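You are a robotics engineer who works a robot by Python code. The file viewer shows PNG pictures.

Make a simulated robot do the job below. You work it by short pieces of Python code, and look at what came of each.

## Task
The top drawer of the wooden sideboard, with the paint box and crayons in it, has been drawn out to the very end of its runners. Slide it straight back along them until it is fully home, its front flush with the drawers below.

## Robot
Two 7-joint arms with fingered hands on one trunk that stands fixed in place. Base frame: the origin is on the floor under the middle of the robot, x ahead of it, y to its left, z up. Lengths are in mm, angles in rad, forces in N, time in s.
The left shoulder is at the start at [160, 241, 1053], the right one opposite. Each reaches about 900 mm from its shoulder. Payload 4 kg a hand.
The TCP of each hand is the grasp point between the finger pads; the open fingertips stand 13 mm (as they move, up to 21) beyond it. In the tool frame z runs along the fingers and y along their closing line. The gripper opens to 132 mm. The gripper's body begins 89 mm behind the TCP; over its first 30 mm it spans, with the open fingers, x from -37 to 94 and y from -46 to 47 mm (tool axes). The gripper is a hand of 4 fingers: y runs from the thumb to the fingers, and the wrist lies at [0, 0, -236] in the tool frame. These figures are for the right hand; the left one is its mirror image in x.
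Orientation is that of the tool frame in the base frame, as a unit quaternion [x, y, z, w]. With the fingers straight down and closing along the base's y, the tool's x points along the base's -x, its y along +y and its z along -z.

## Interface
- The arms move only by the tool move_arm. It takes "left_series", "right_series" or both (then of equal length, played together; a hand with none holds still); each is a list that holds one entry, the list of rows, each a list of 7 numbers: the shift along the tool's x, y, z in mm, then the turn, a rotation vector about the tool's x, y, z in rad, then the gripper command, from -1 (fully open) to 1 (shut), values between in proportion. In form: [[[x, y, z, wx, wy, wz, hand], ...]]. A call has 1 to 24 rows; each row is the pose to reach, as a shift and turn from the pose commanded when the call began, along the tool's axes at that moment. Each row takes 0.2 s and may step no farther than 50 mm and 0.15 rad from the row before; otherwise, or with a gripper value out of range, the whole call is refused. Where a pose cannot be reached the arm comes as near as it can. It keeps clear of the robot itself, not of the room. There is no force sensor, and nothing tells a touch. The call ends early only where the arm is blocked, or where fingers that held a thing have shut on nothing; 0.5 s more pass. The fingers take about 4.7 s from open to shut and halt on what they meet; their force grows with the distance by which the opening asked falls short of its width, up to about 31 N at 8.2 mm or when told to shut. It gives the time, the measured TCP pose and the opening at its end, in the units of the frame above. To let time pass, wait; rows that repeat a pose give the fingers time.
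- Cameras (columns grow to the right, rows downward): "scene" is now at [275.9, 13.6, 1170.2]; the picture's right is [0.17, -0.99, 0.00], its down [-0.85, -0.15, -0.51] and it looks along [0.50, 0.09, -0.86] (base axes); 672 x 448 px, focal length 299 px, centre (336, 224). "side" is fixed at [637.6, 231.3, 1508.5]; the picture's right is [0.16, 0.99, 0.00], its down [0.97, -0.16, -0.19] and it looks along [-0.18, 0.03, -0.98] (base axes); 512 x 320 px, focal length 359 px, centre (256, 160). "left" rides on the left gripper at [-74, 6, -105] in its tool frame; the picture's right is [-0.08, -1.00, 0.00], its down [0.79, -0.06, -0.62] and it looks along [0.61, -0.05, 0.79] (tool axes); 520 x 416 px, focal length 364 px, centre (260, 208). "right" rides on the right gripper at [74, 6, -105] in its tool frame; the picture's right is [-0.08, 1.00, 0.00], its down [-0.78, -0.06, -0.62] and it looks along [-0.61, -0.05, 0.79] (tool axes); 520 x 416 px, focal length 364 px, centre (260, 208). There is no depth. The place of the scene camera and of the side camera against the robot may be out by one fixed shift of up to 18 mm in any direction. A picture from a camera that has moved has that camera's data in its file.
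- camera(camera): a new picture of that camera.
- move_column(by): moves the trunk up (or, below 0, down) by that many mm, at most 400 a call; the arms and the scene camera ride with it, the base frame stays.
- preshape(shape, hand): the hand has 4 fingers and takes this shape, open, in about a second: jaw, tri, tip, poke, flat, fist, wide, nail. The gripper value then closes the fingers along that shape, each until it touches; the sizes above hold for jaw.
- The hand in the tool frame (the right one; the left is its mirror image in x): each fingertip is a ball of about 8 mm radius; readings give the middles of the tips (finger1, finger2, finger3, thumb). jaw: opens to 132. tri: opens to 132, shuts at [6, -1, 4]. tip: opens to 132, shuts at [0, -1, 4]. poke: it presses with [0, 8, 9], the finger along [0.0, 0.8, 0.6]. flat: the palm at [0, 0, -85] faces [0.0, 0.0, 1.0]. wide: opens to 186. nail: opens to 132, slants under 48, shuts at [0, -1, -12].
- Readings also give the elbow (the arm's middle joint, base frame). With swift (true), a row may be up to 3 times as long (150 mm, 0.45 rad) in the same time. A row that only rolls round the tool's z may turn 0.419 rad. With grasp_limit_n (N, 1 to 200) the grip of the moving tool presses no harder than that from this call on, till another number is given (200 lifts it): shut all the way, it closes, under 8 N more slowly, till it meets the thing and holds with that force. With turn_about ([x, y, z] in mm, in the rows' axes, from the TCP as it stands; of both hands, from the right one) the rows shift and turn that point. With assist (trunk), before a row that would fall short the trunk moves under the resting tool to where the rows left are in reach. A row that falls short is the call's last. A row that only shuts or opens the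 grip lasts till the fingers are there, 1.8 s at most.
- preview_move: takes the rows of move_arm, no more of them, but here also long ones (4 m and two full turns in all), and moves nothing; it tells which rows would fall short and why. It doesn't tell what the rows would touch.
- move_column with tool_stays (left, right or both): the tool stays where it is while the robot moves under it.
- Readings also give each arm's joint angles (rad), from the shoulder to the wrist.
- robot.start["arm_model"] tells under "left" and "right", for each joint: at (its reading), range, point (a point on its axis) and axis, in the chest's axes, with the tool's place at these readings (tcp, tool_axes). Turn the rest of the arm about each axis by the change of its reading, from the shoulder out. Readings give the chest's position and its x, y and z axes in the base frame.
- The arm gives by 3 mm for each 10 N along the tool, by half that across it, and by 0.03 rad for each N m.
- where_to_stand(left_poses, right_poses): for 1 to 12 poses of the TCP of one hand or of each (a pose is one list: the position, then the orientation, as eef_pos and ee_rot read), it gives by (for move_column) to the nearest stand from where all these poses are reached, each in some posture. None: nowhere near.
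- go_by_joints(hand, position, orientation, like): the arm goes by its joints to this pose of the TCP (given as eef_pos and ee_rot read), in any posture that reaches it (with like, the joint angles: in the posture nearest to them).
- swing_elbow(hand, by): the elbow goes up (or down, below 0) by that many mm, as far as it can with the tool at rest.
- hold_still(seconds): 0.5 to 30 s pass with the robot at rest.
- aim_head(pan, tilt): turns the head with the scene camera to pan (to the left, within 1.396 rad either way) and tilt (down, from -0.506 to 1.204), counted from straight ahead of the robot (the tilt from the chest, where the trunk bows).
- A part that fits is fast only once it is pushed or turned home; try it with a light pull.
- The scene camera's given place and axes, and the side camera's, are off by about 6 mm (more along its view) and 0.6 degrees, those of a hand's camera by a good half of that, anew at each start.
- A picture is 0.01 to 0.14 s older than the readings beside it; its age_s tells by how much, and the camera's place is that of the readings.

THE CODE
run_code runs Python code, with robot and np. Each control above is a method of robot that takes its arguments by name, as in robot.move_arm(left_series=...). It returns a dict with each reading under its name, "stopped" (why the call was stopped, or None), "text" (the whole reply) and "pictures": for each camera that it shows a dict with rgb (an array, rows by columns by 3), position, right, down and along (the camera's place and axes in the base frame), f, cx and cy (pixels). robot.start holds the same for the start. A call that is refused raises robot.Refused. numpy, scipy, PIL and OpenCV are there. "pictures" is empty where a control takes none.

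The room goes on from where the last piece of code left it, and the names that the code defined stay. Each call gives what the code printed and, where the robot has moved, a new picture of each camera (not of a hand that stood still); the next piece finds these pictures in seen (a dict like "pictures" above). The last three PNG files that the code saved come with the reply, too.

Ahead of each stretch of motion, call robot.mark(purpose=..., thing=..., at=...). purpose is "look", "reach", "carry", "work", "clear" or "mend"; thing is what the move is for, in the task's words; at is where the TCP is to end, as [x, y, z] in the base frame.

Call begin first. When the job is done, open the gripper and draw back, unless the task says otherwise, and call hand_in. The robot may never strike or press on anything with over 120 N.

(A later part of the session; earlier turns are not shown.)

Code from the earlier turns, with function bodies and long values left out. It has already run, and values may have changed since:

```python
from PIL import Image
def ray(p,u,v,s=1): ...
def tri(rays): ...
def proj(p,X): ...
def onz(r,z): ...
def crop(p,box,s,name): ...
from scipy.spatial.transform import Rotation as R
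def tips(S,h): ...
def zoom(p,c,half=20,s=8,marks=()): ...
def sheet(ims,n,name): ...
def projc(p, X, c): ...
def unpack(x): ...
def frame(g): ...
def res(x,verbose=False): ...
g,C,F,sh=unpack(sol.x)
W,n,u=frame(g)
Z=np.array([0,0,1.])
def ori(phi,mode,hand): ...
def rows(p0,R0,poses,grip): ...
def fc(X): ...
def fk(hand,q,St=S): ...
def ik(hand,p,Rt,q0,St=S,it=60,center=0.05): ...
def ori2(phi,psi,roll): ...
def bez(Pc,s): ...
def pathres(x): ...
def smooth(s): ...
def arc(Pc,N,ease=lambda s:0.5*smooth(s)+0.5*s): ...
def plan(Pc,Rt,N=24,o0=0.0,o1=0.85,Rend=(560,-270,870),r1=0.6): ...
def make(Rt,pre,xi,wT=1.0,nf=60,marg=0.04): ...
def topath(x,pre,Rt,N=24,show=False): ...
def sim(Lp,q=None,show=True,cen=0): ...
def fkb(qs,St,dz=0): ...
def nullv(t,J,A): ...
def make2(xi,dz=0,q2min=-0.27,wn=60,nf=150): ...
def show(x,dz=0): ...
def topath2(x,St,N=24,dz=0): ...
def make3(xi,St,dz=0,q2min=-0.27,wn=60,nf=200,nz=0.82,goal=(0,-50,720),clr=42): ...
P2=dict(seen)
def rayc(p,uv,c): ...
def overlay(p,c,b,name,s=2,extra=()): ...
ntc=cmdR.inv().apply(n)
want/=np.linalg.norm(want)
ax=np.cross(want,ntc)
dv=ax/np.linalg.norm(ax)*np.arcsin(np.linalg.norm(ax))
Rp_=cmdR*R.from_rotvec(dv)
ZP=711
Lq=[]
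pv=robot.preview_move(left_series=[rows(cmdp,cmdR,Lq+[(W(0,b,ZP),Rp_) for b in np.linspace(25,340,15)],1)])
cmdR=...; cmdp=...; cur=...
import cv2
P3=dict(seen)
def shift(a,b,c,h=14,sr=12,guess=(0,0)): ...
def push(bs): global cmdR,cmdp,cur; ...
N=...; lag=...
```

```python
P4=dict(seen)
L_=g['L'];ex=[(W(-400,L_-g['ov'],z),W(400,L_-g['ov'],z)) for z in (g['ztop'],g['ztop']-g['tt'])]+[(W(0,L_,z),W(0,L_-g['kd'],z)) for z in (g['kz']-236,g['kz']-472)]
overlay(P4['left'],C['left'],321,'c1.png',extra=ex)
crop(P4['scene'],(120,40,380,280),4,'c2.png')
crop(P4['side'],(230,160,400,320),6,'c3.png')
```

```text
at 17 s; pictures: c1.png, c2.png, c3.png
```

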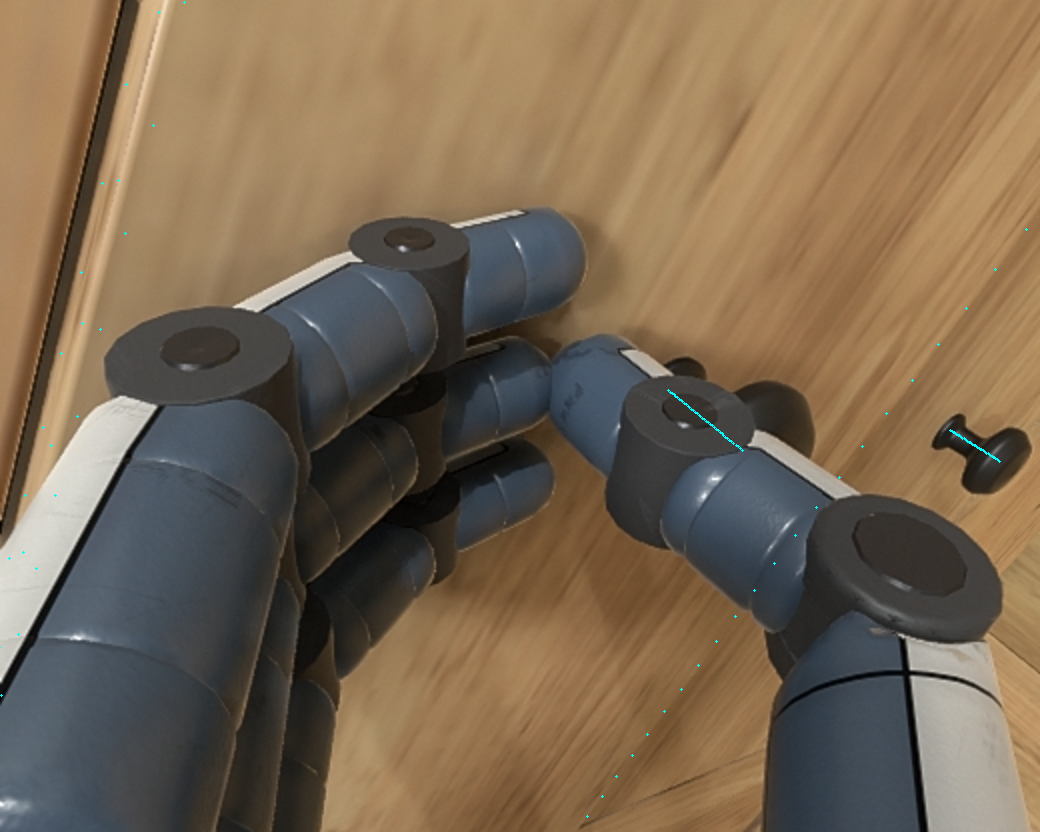

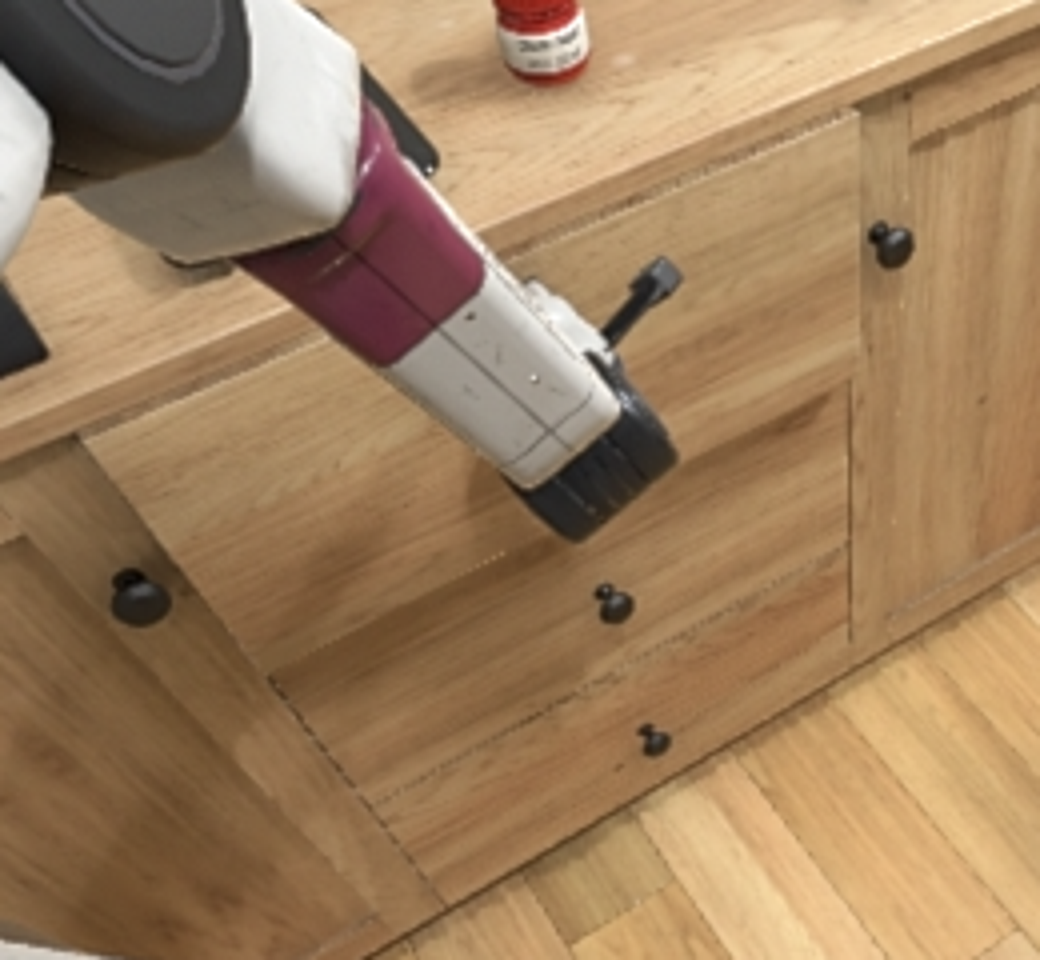

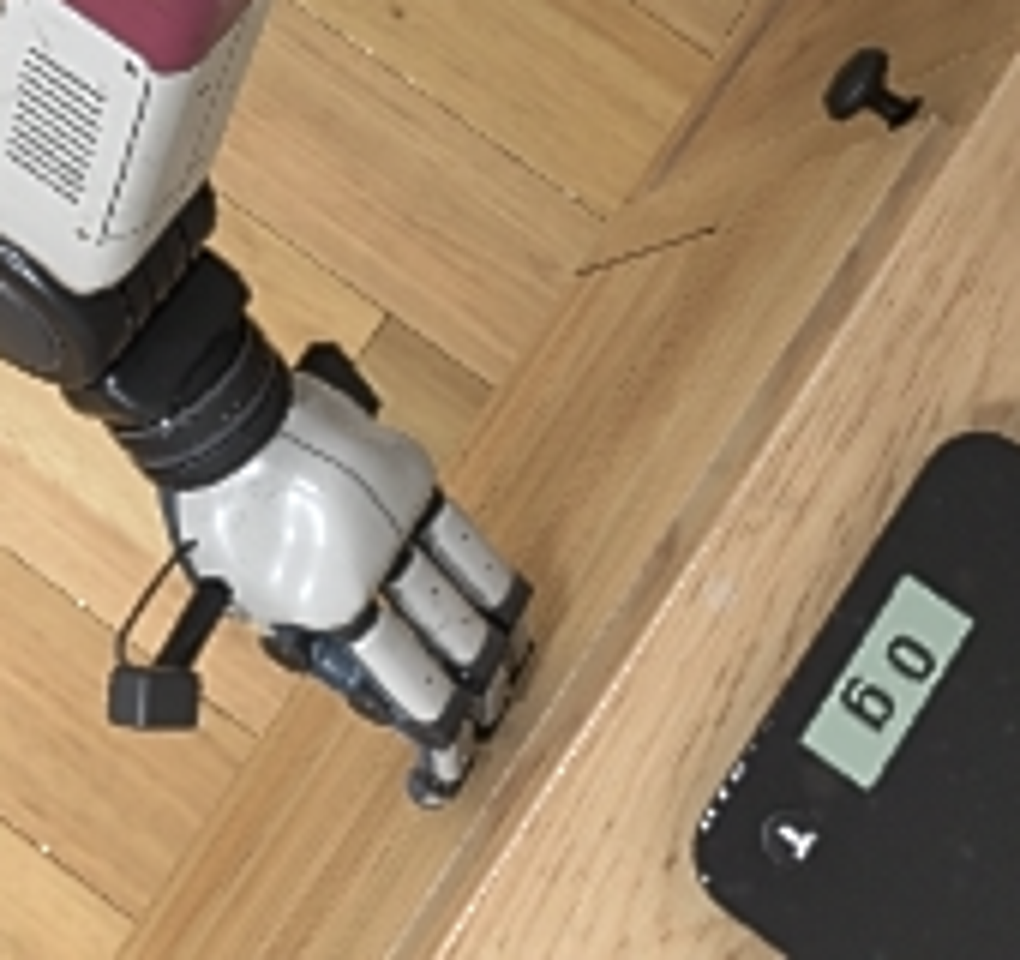

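```python
robot.mark(purpose='work',thing='top drawer',at=W(0,328,ZP).tolist())
lag=push([320,326,331,335,337.5,339])
print(cur['chest position'])
```

```text
t 18.6 stopped None meas [ -0.142 328.285 714.3  ] lag 10.7 tips b [np.float64(337.5), np.float64(337.9), np.float64(338.4), np.float64(330.4)] [[-23.9, -0.7, 1.9], [-0.2, 1.4, 1.0], [23.4, -0.2, 2.6], [-0.1, -14.1, 1.8]]
[80.9, -1.4, 1142.7]
at 19 s; pictures: scene, left, side
```

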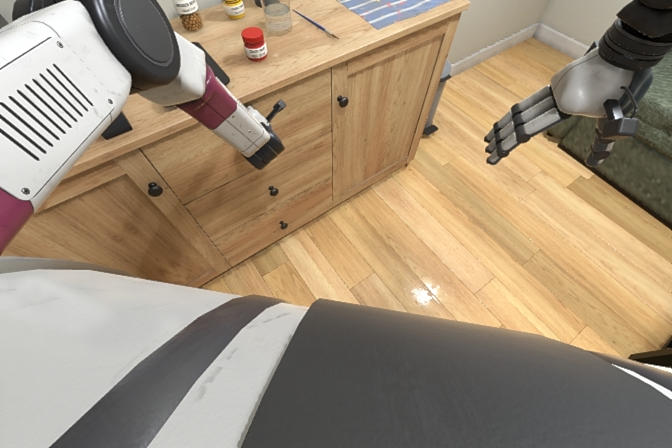

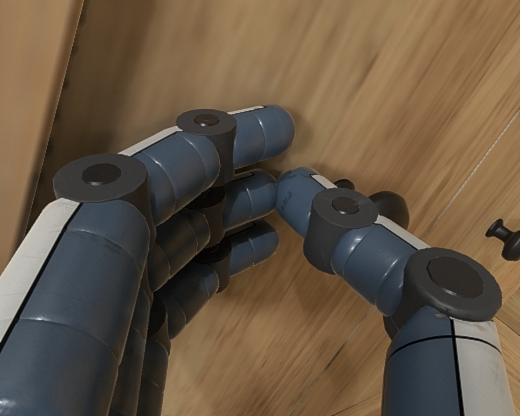

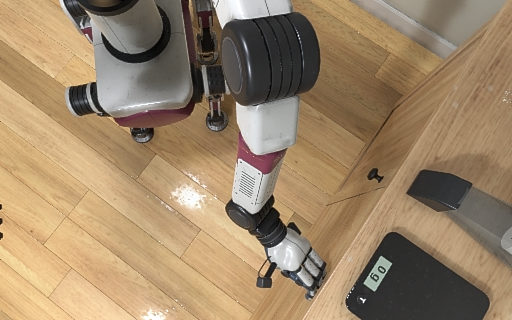

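```python
P5=dict(seen)
crop(P5['scene'],(120,40,380,280),4,'c2.png')
crop(P5['side'],(310,155,410,225),10,'c3.png')
overlay(P5['left'],C['left'],338,'c1.png',extra=ex)
for nm,c,h in [('scale',(377,273),14),('Lknob',(375,175),7)]: print(nm,shift(P2['side'],P5['side'],c,h))
```

```text
scale (array([0., 0.]), 1.0)
Lknob (array([0., 0.]), 0.98)
at 19 s; pictures: c2.png, c3.png, c1.png
```

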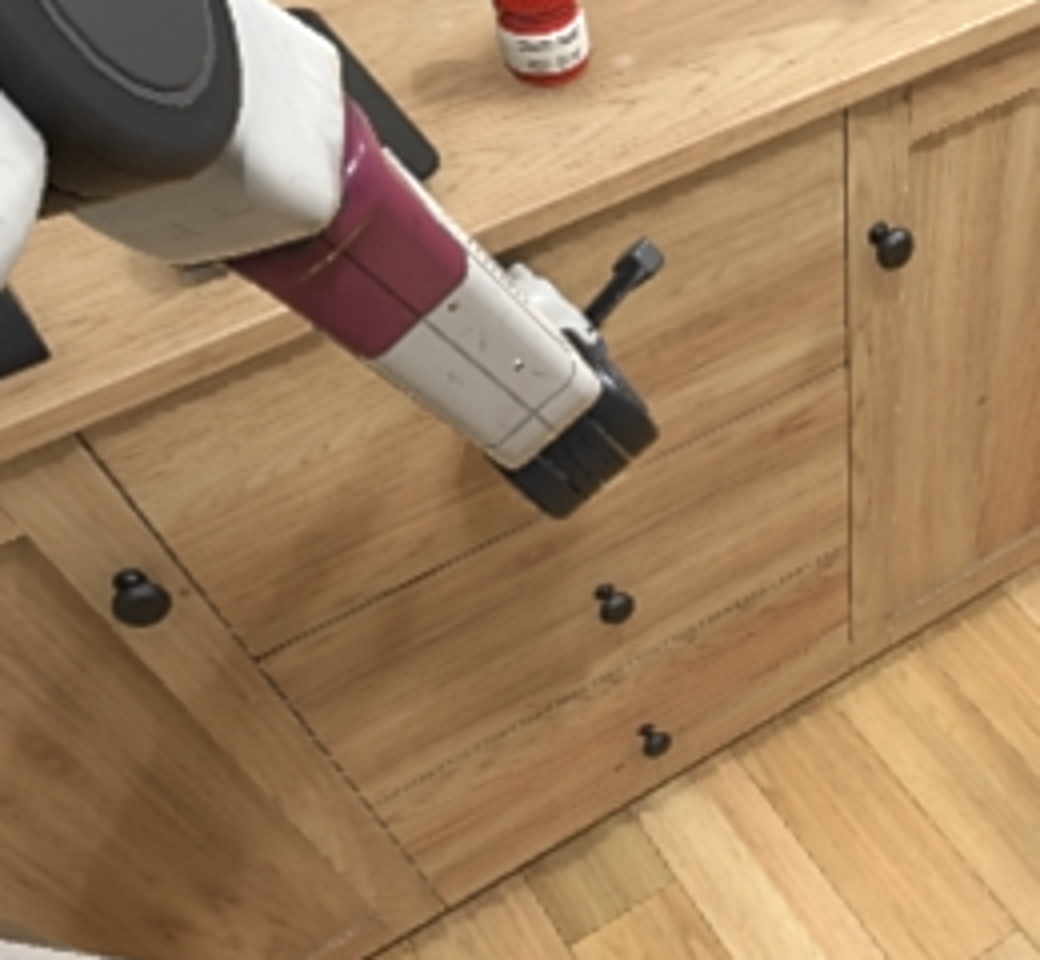

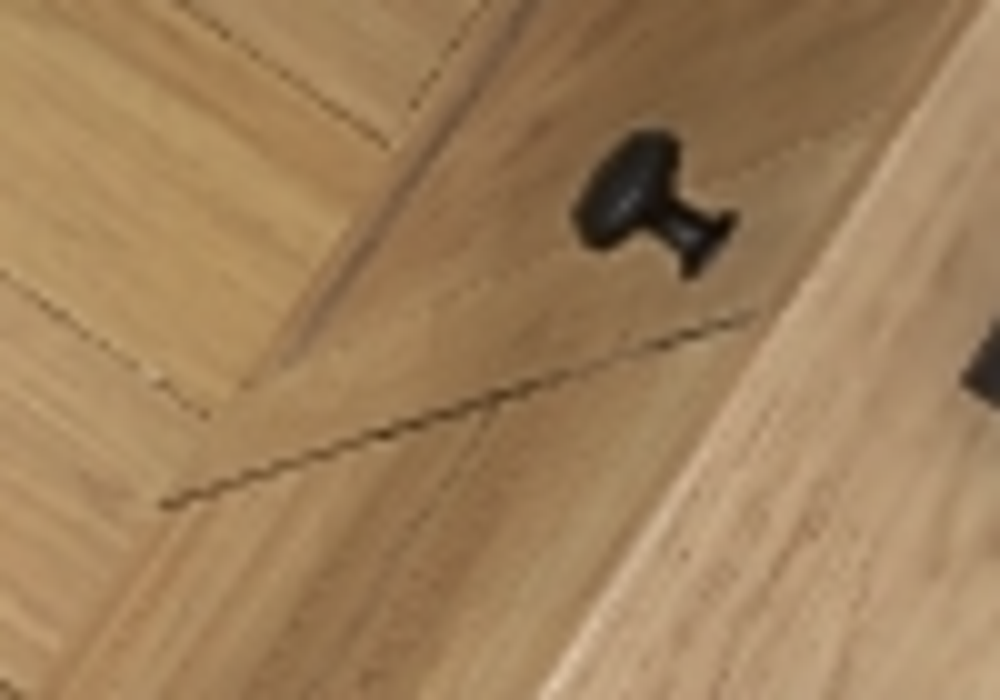

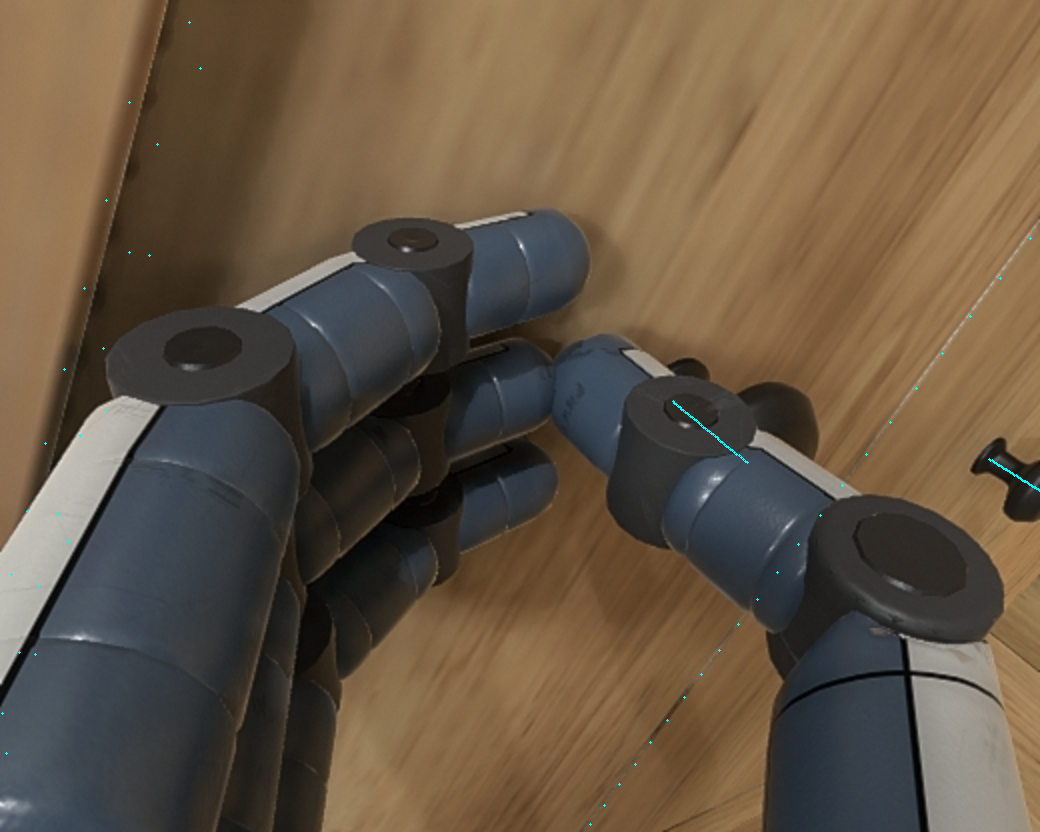

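```python
N=14;end=W(0,185,735)
Lq=[(cmdp+(end-cmdp)*smooth((i+1)/N),Rp_) for i in range(N)]
gr=[1]*3+[-1]*(N-3)
Lq+=[Lq[-1]];gr+=[-1]
rr=rows(cmdp,cmdR,Lq,gr)
pv=robot.preview_move(left_series=[rr]);print(pv['text'])
if 'every row is in reach' in pv['text']:
    robot.mark(purpose='clear',thing='top drawer',at=end.tolist())
    cur=robot.move_arm(left_series=[rr]);print(cur['text']);cmdp,cmdR=Lq[-1]
```

```text
every row is in reach
left fingertips at the last pose, as now bent (base frame): [[683.0, 228.0, 745.0], [668.0, 244.0, 737.0], [654.0, 258.0, 725.0], [666.0, 234.0, 725.0]]
time: 21.7
left_eef_pos: [666.7, 242.1, 738.0]
left_ee_rot: [0.226, 0.828, 0.365, 0.361]
left_gripper_width: 131.0
left_shape: jaw
left_fingertips: [[-22.4, 74.6, 5.2], [-0.3, 74.3, 4.9], [23.0, 73.5, 4.8], [0.1, -74.8, 4.2]]
left_joint angles: [1.88, 0.04, 0.342, 1.656, 0.649, 1.246, 0.183]
left_elbow: [446.9, 245.9, 1147.4]
right_eef_pos: [556.1, -235.6, 924.5]
right_ee_rot: [0.0, 1.0, 0.0, 0.0]
right_gripper_width: 131.7
right_shape: jaw
right_fingertips: [[23.5, 74.0, 4.9], [-0.4, 74.2, 4.6], [-23.2, 74.4, 5.1], [0.2, -74.9, 3.5]]
right_joint angles: [2.637, 0.3, 0.286, 1.815, -0.611, -0.77, -1.072]
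right_elbow: [342.3, -333.8, 1371.0]
left joints allow a turn about the tool's z of: [1.222, -4.363]
trunk travel left (down, up): [-153.0, 198.0]
chest position: [82.1, 0.4, 1141.0]
chest axes: [[0.9798, 0.0, -0.1998], [0.0, 1.0, 0.0], [0.1998, 0.0, 0.9798]]
head pan, tilt: [0.171, 1.035]
at 22 s; pictures: scene, left, side
```

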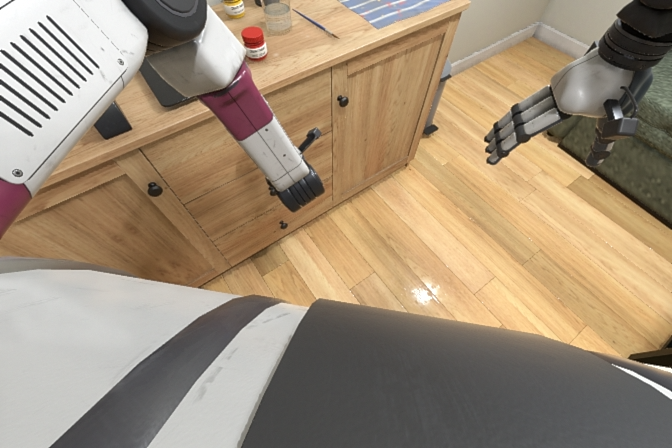

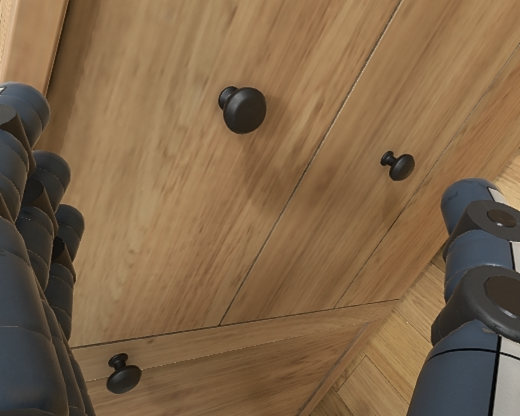

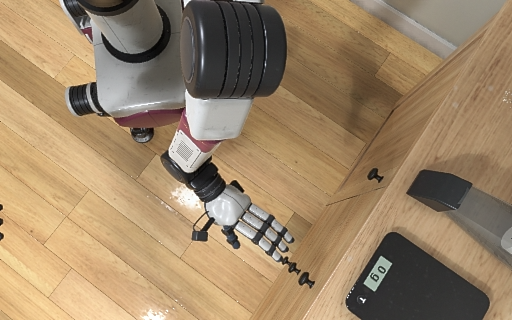

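```python
P6=dict(seen)
crop(P6['left'],(60,250,410,400),3,'c1.png')
sheet([Image.fromarray(p['side']['rgb']).crop((270,160,400,320)).resize((650,800),Image.BICUBIC) for p in (P5,P6)],2,'c2.png')
for nm,a,b in [('top',(244.5,110),(303,278.5)),('mid',(401.7,167),(291.5,267.5)),('door',(123.5,379.5),(372,173.5))]:
    X,e=tri([rayc(P6['left'],a,C['left']),rayc(P6['side'],b,C['side'])]);print(nm,fc(X),e)
```

```text
top [  1.099 313.341 662.787] [0.7, 0.7]
mid [  1.68  311.675 428.306] [1.5, 1.5]
door [-291.317  313.311  659.729] [0.4, 0.4]
at 22 s; pictures: c1.png, c2.png
```

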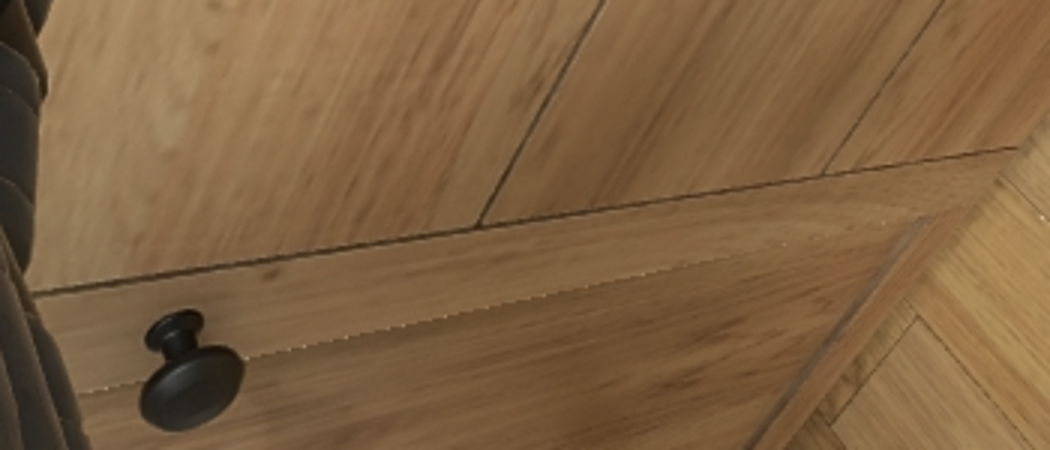

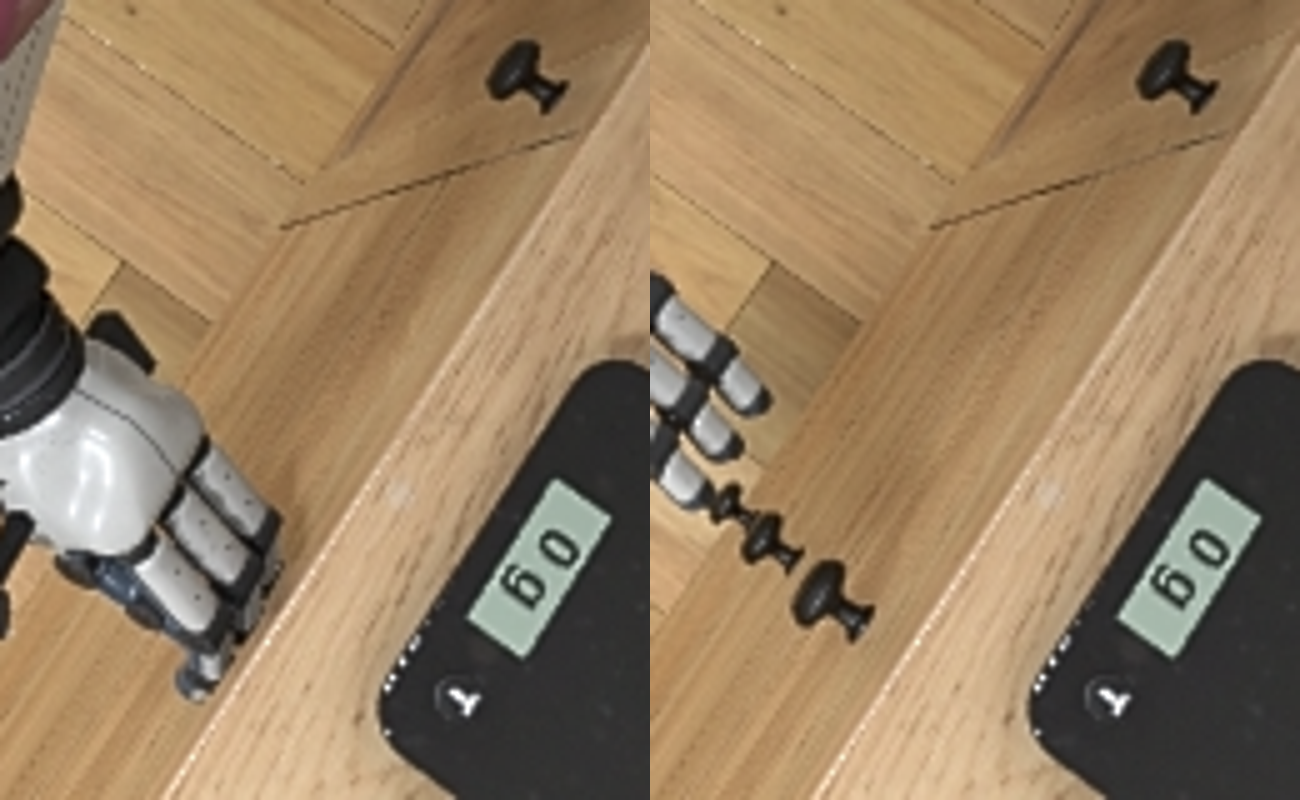

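Request:
hand_in()

```text
Handed in.
```

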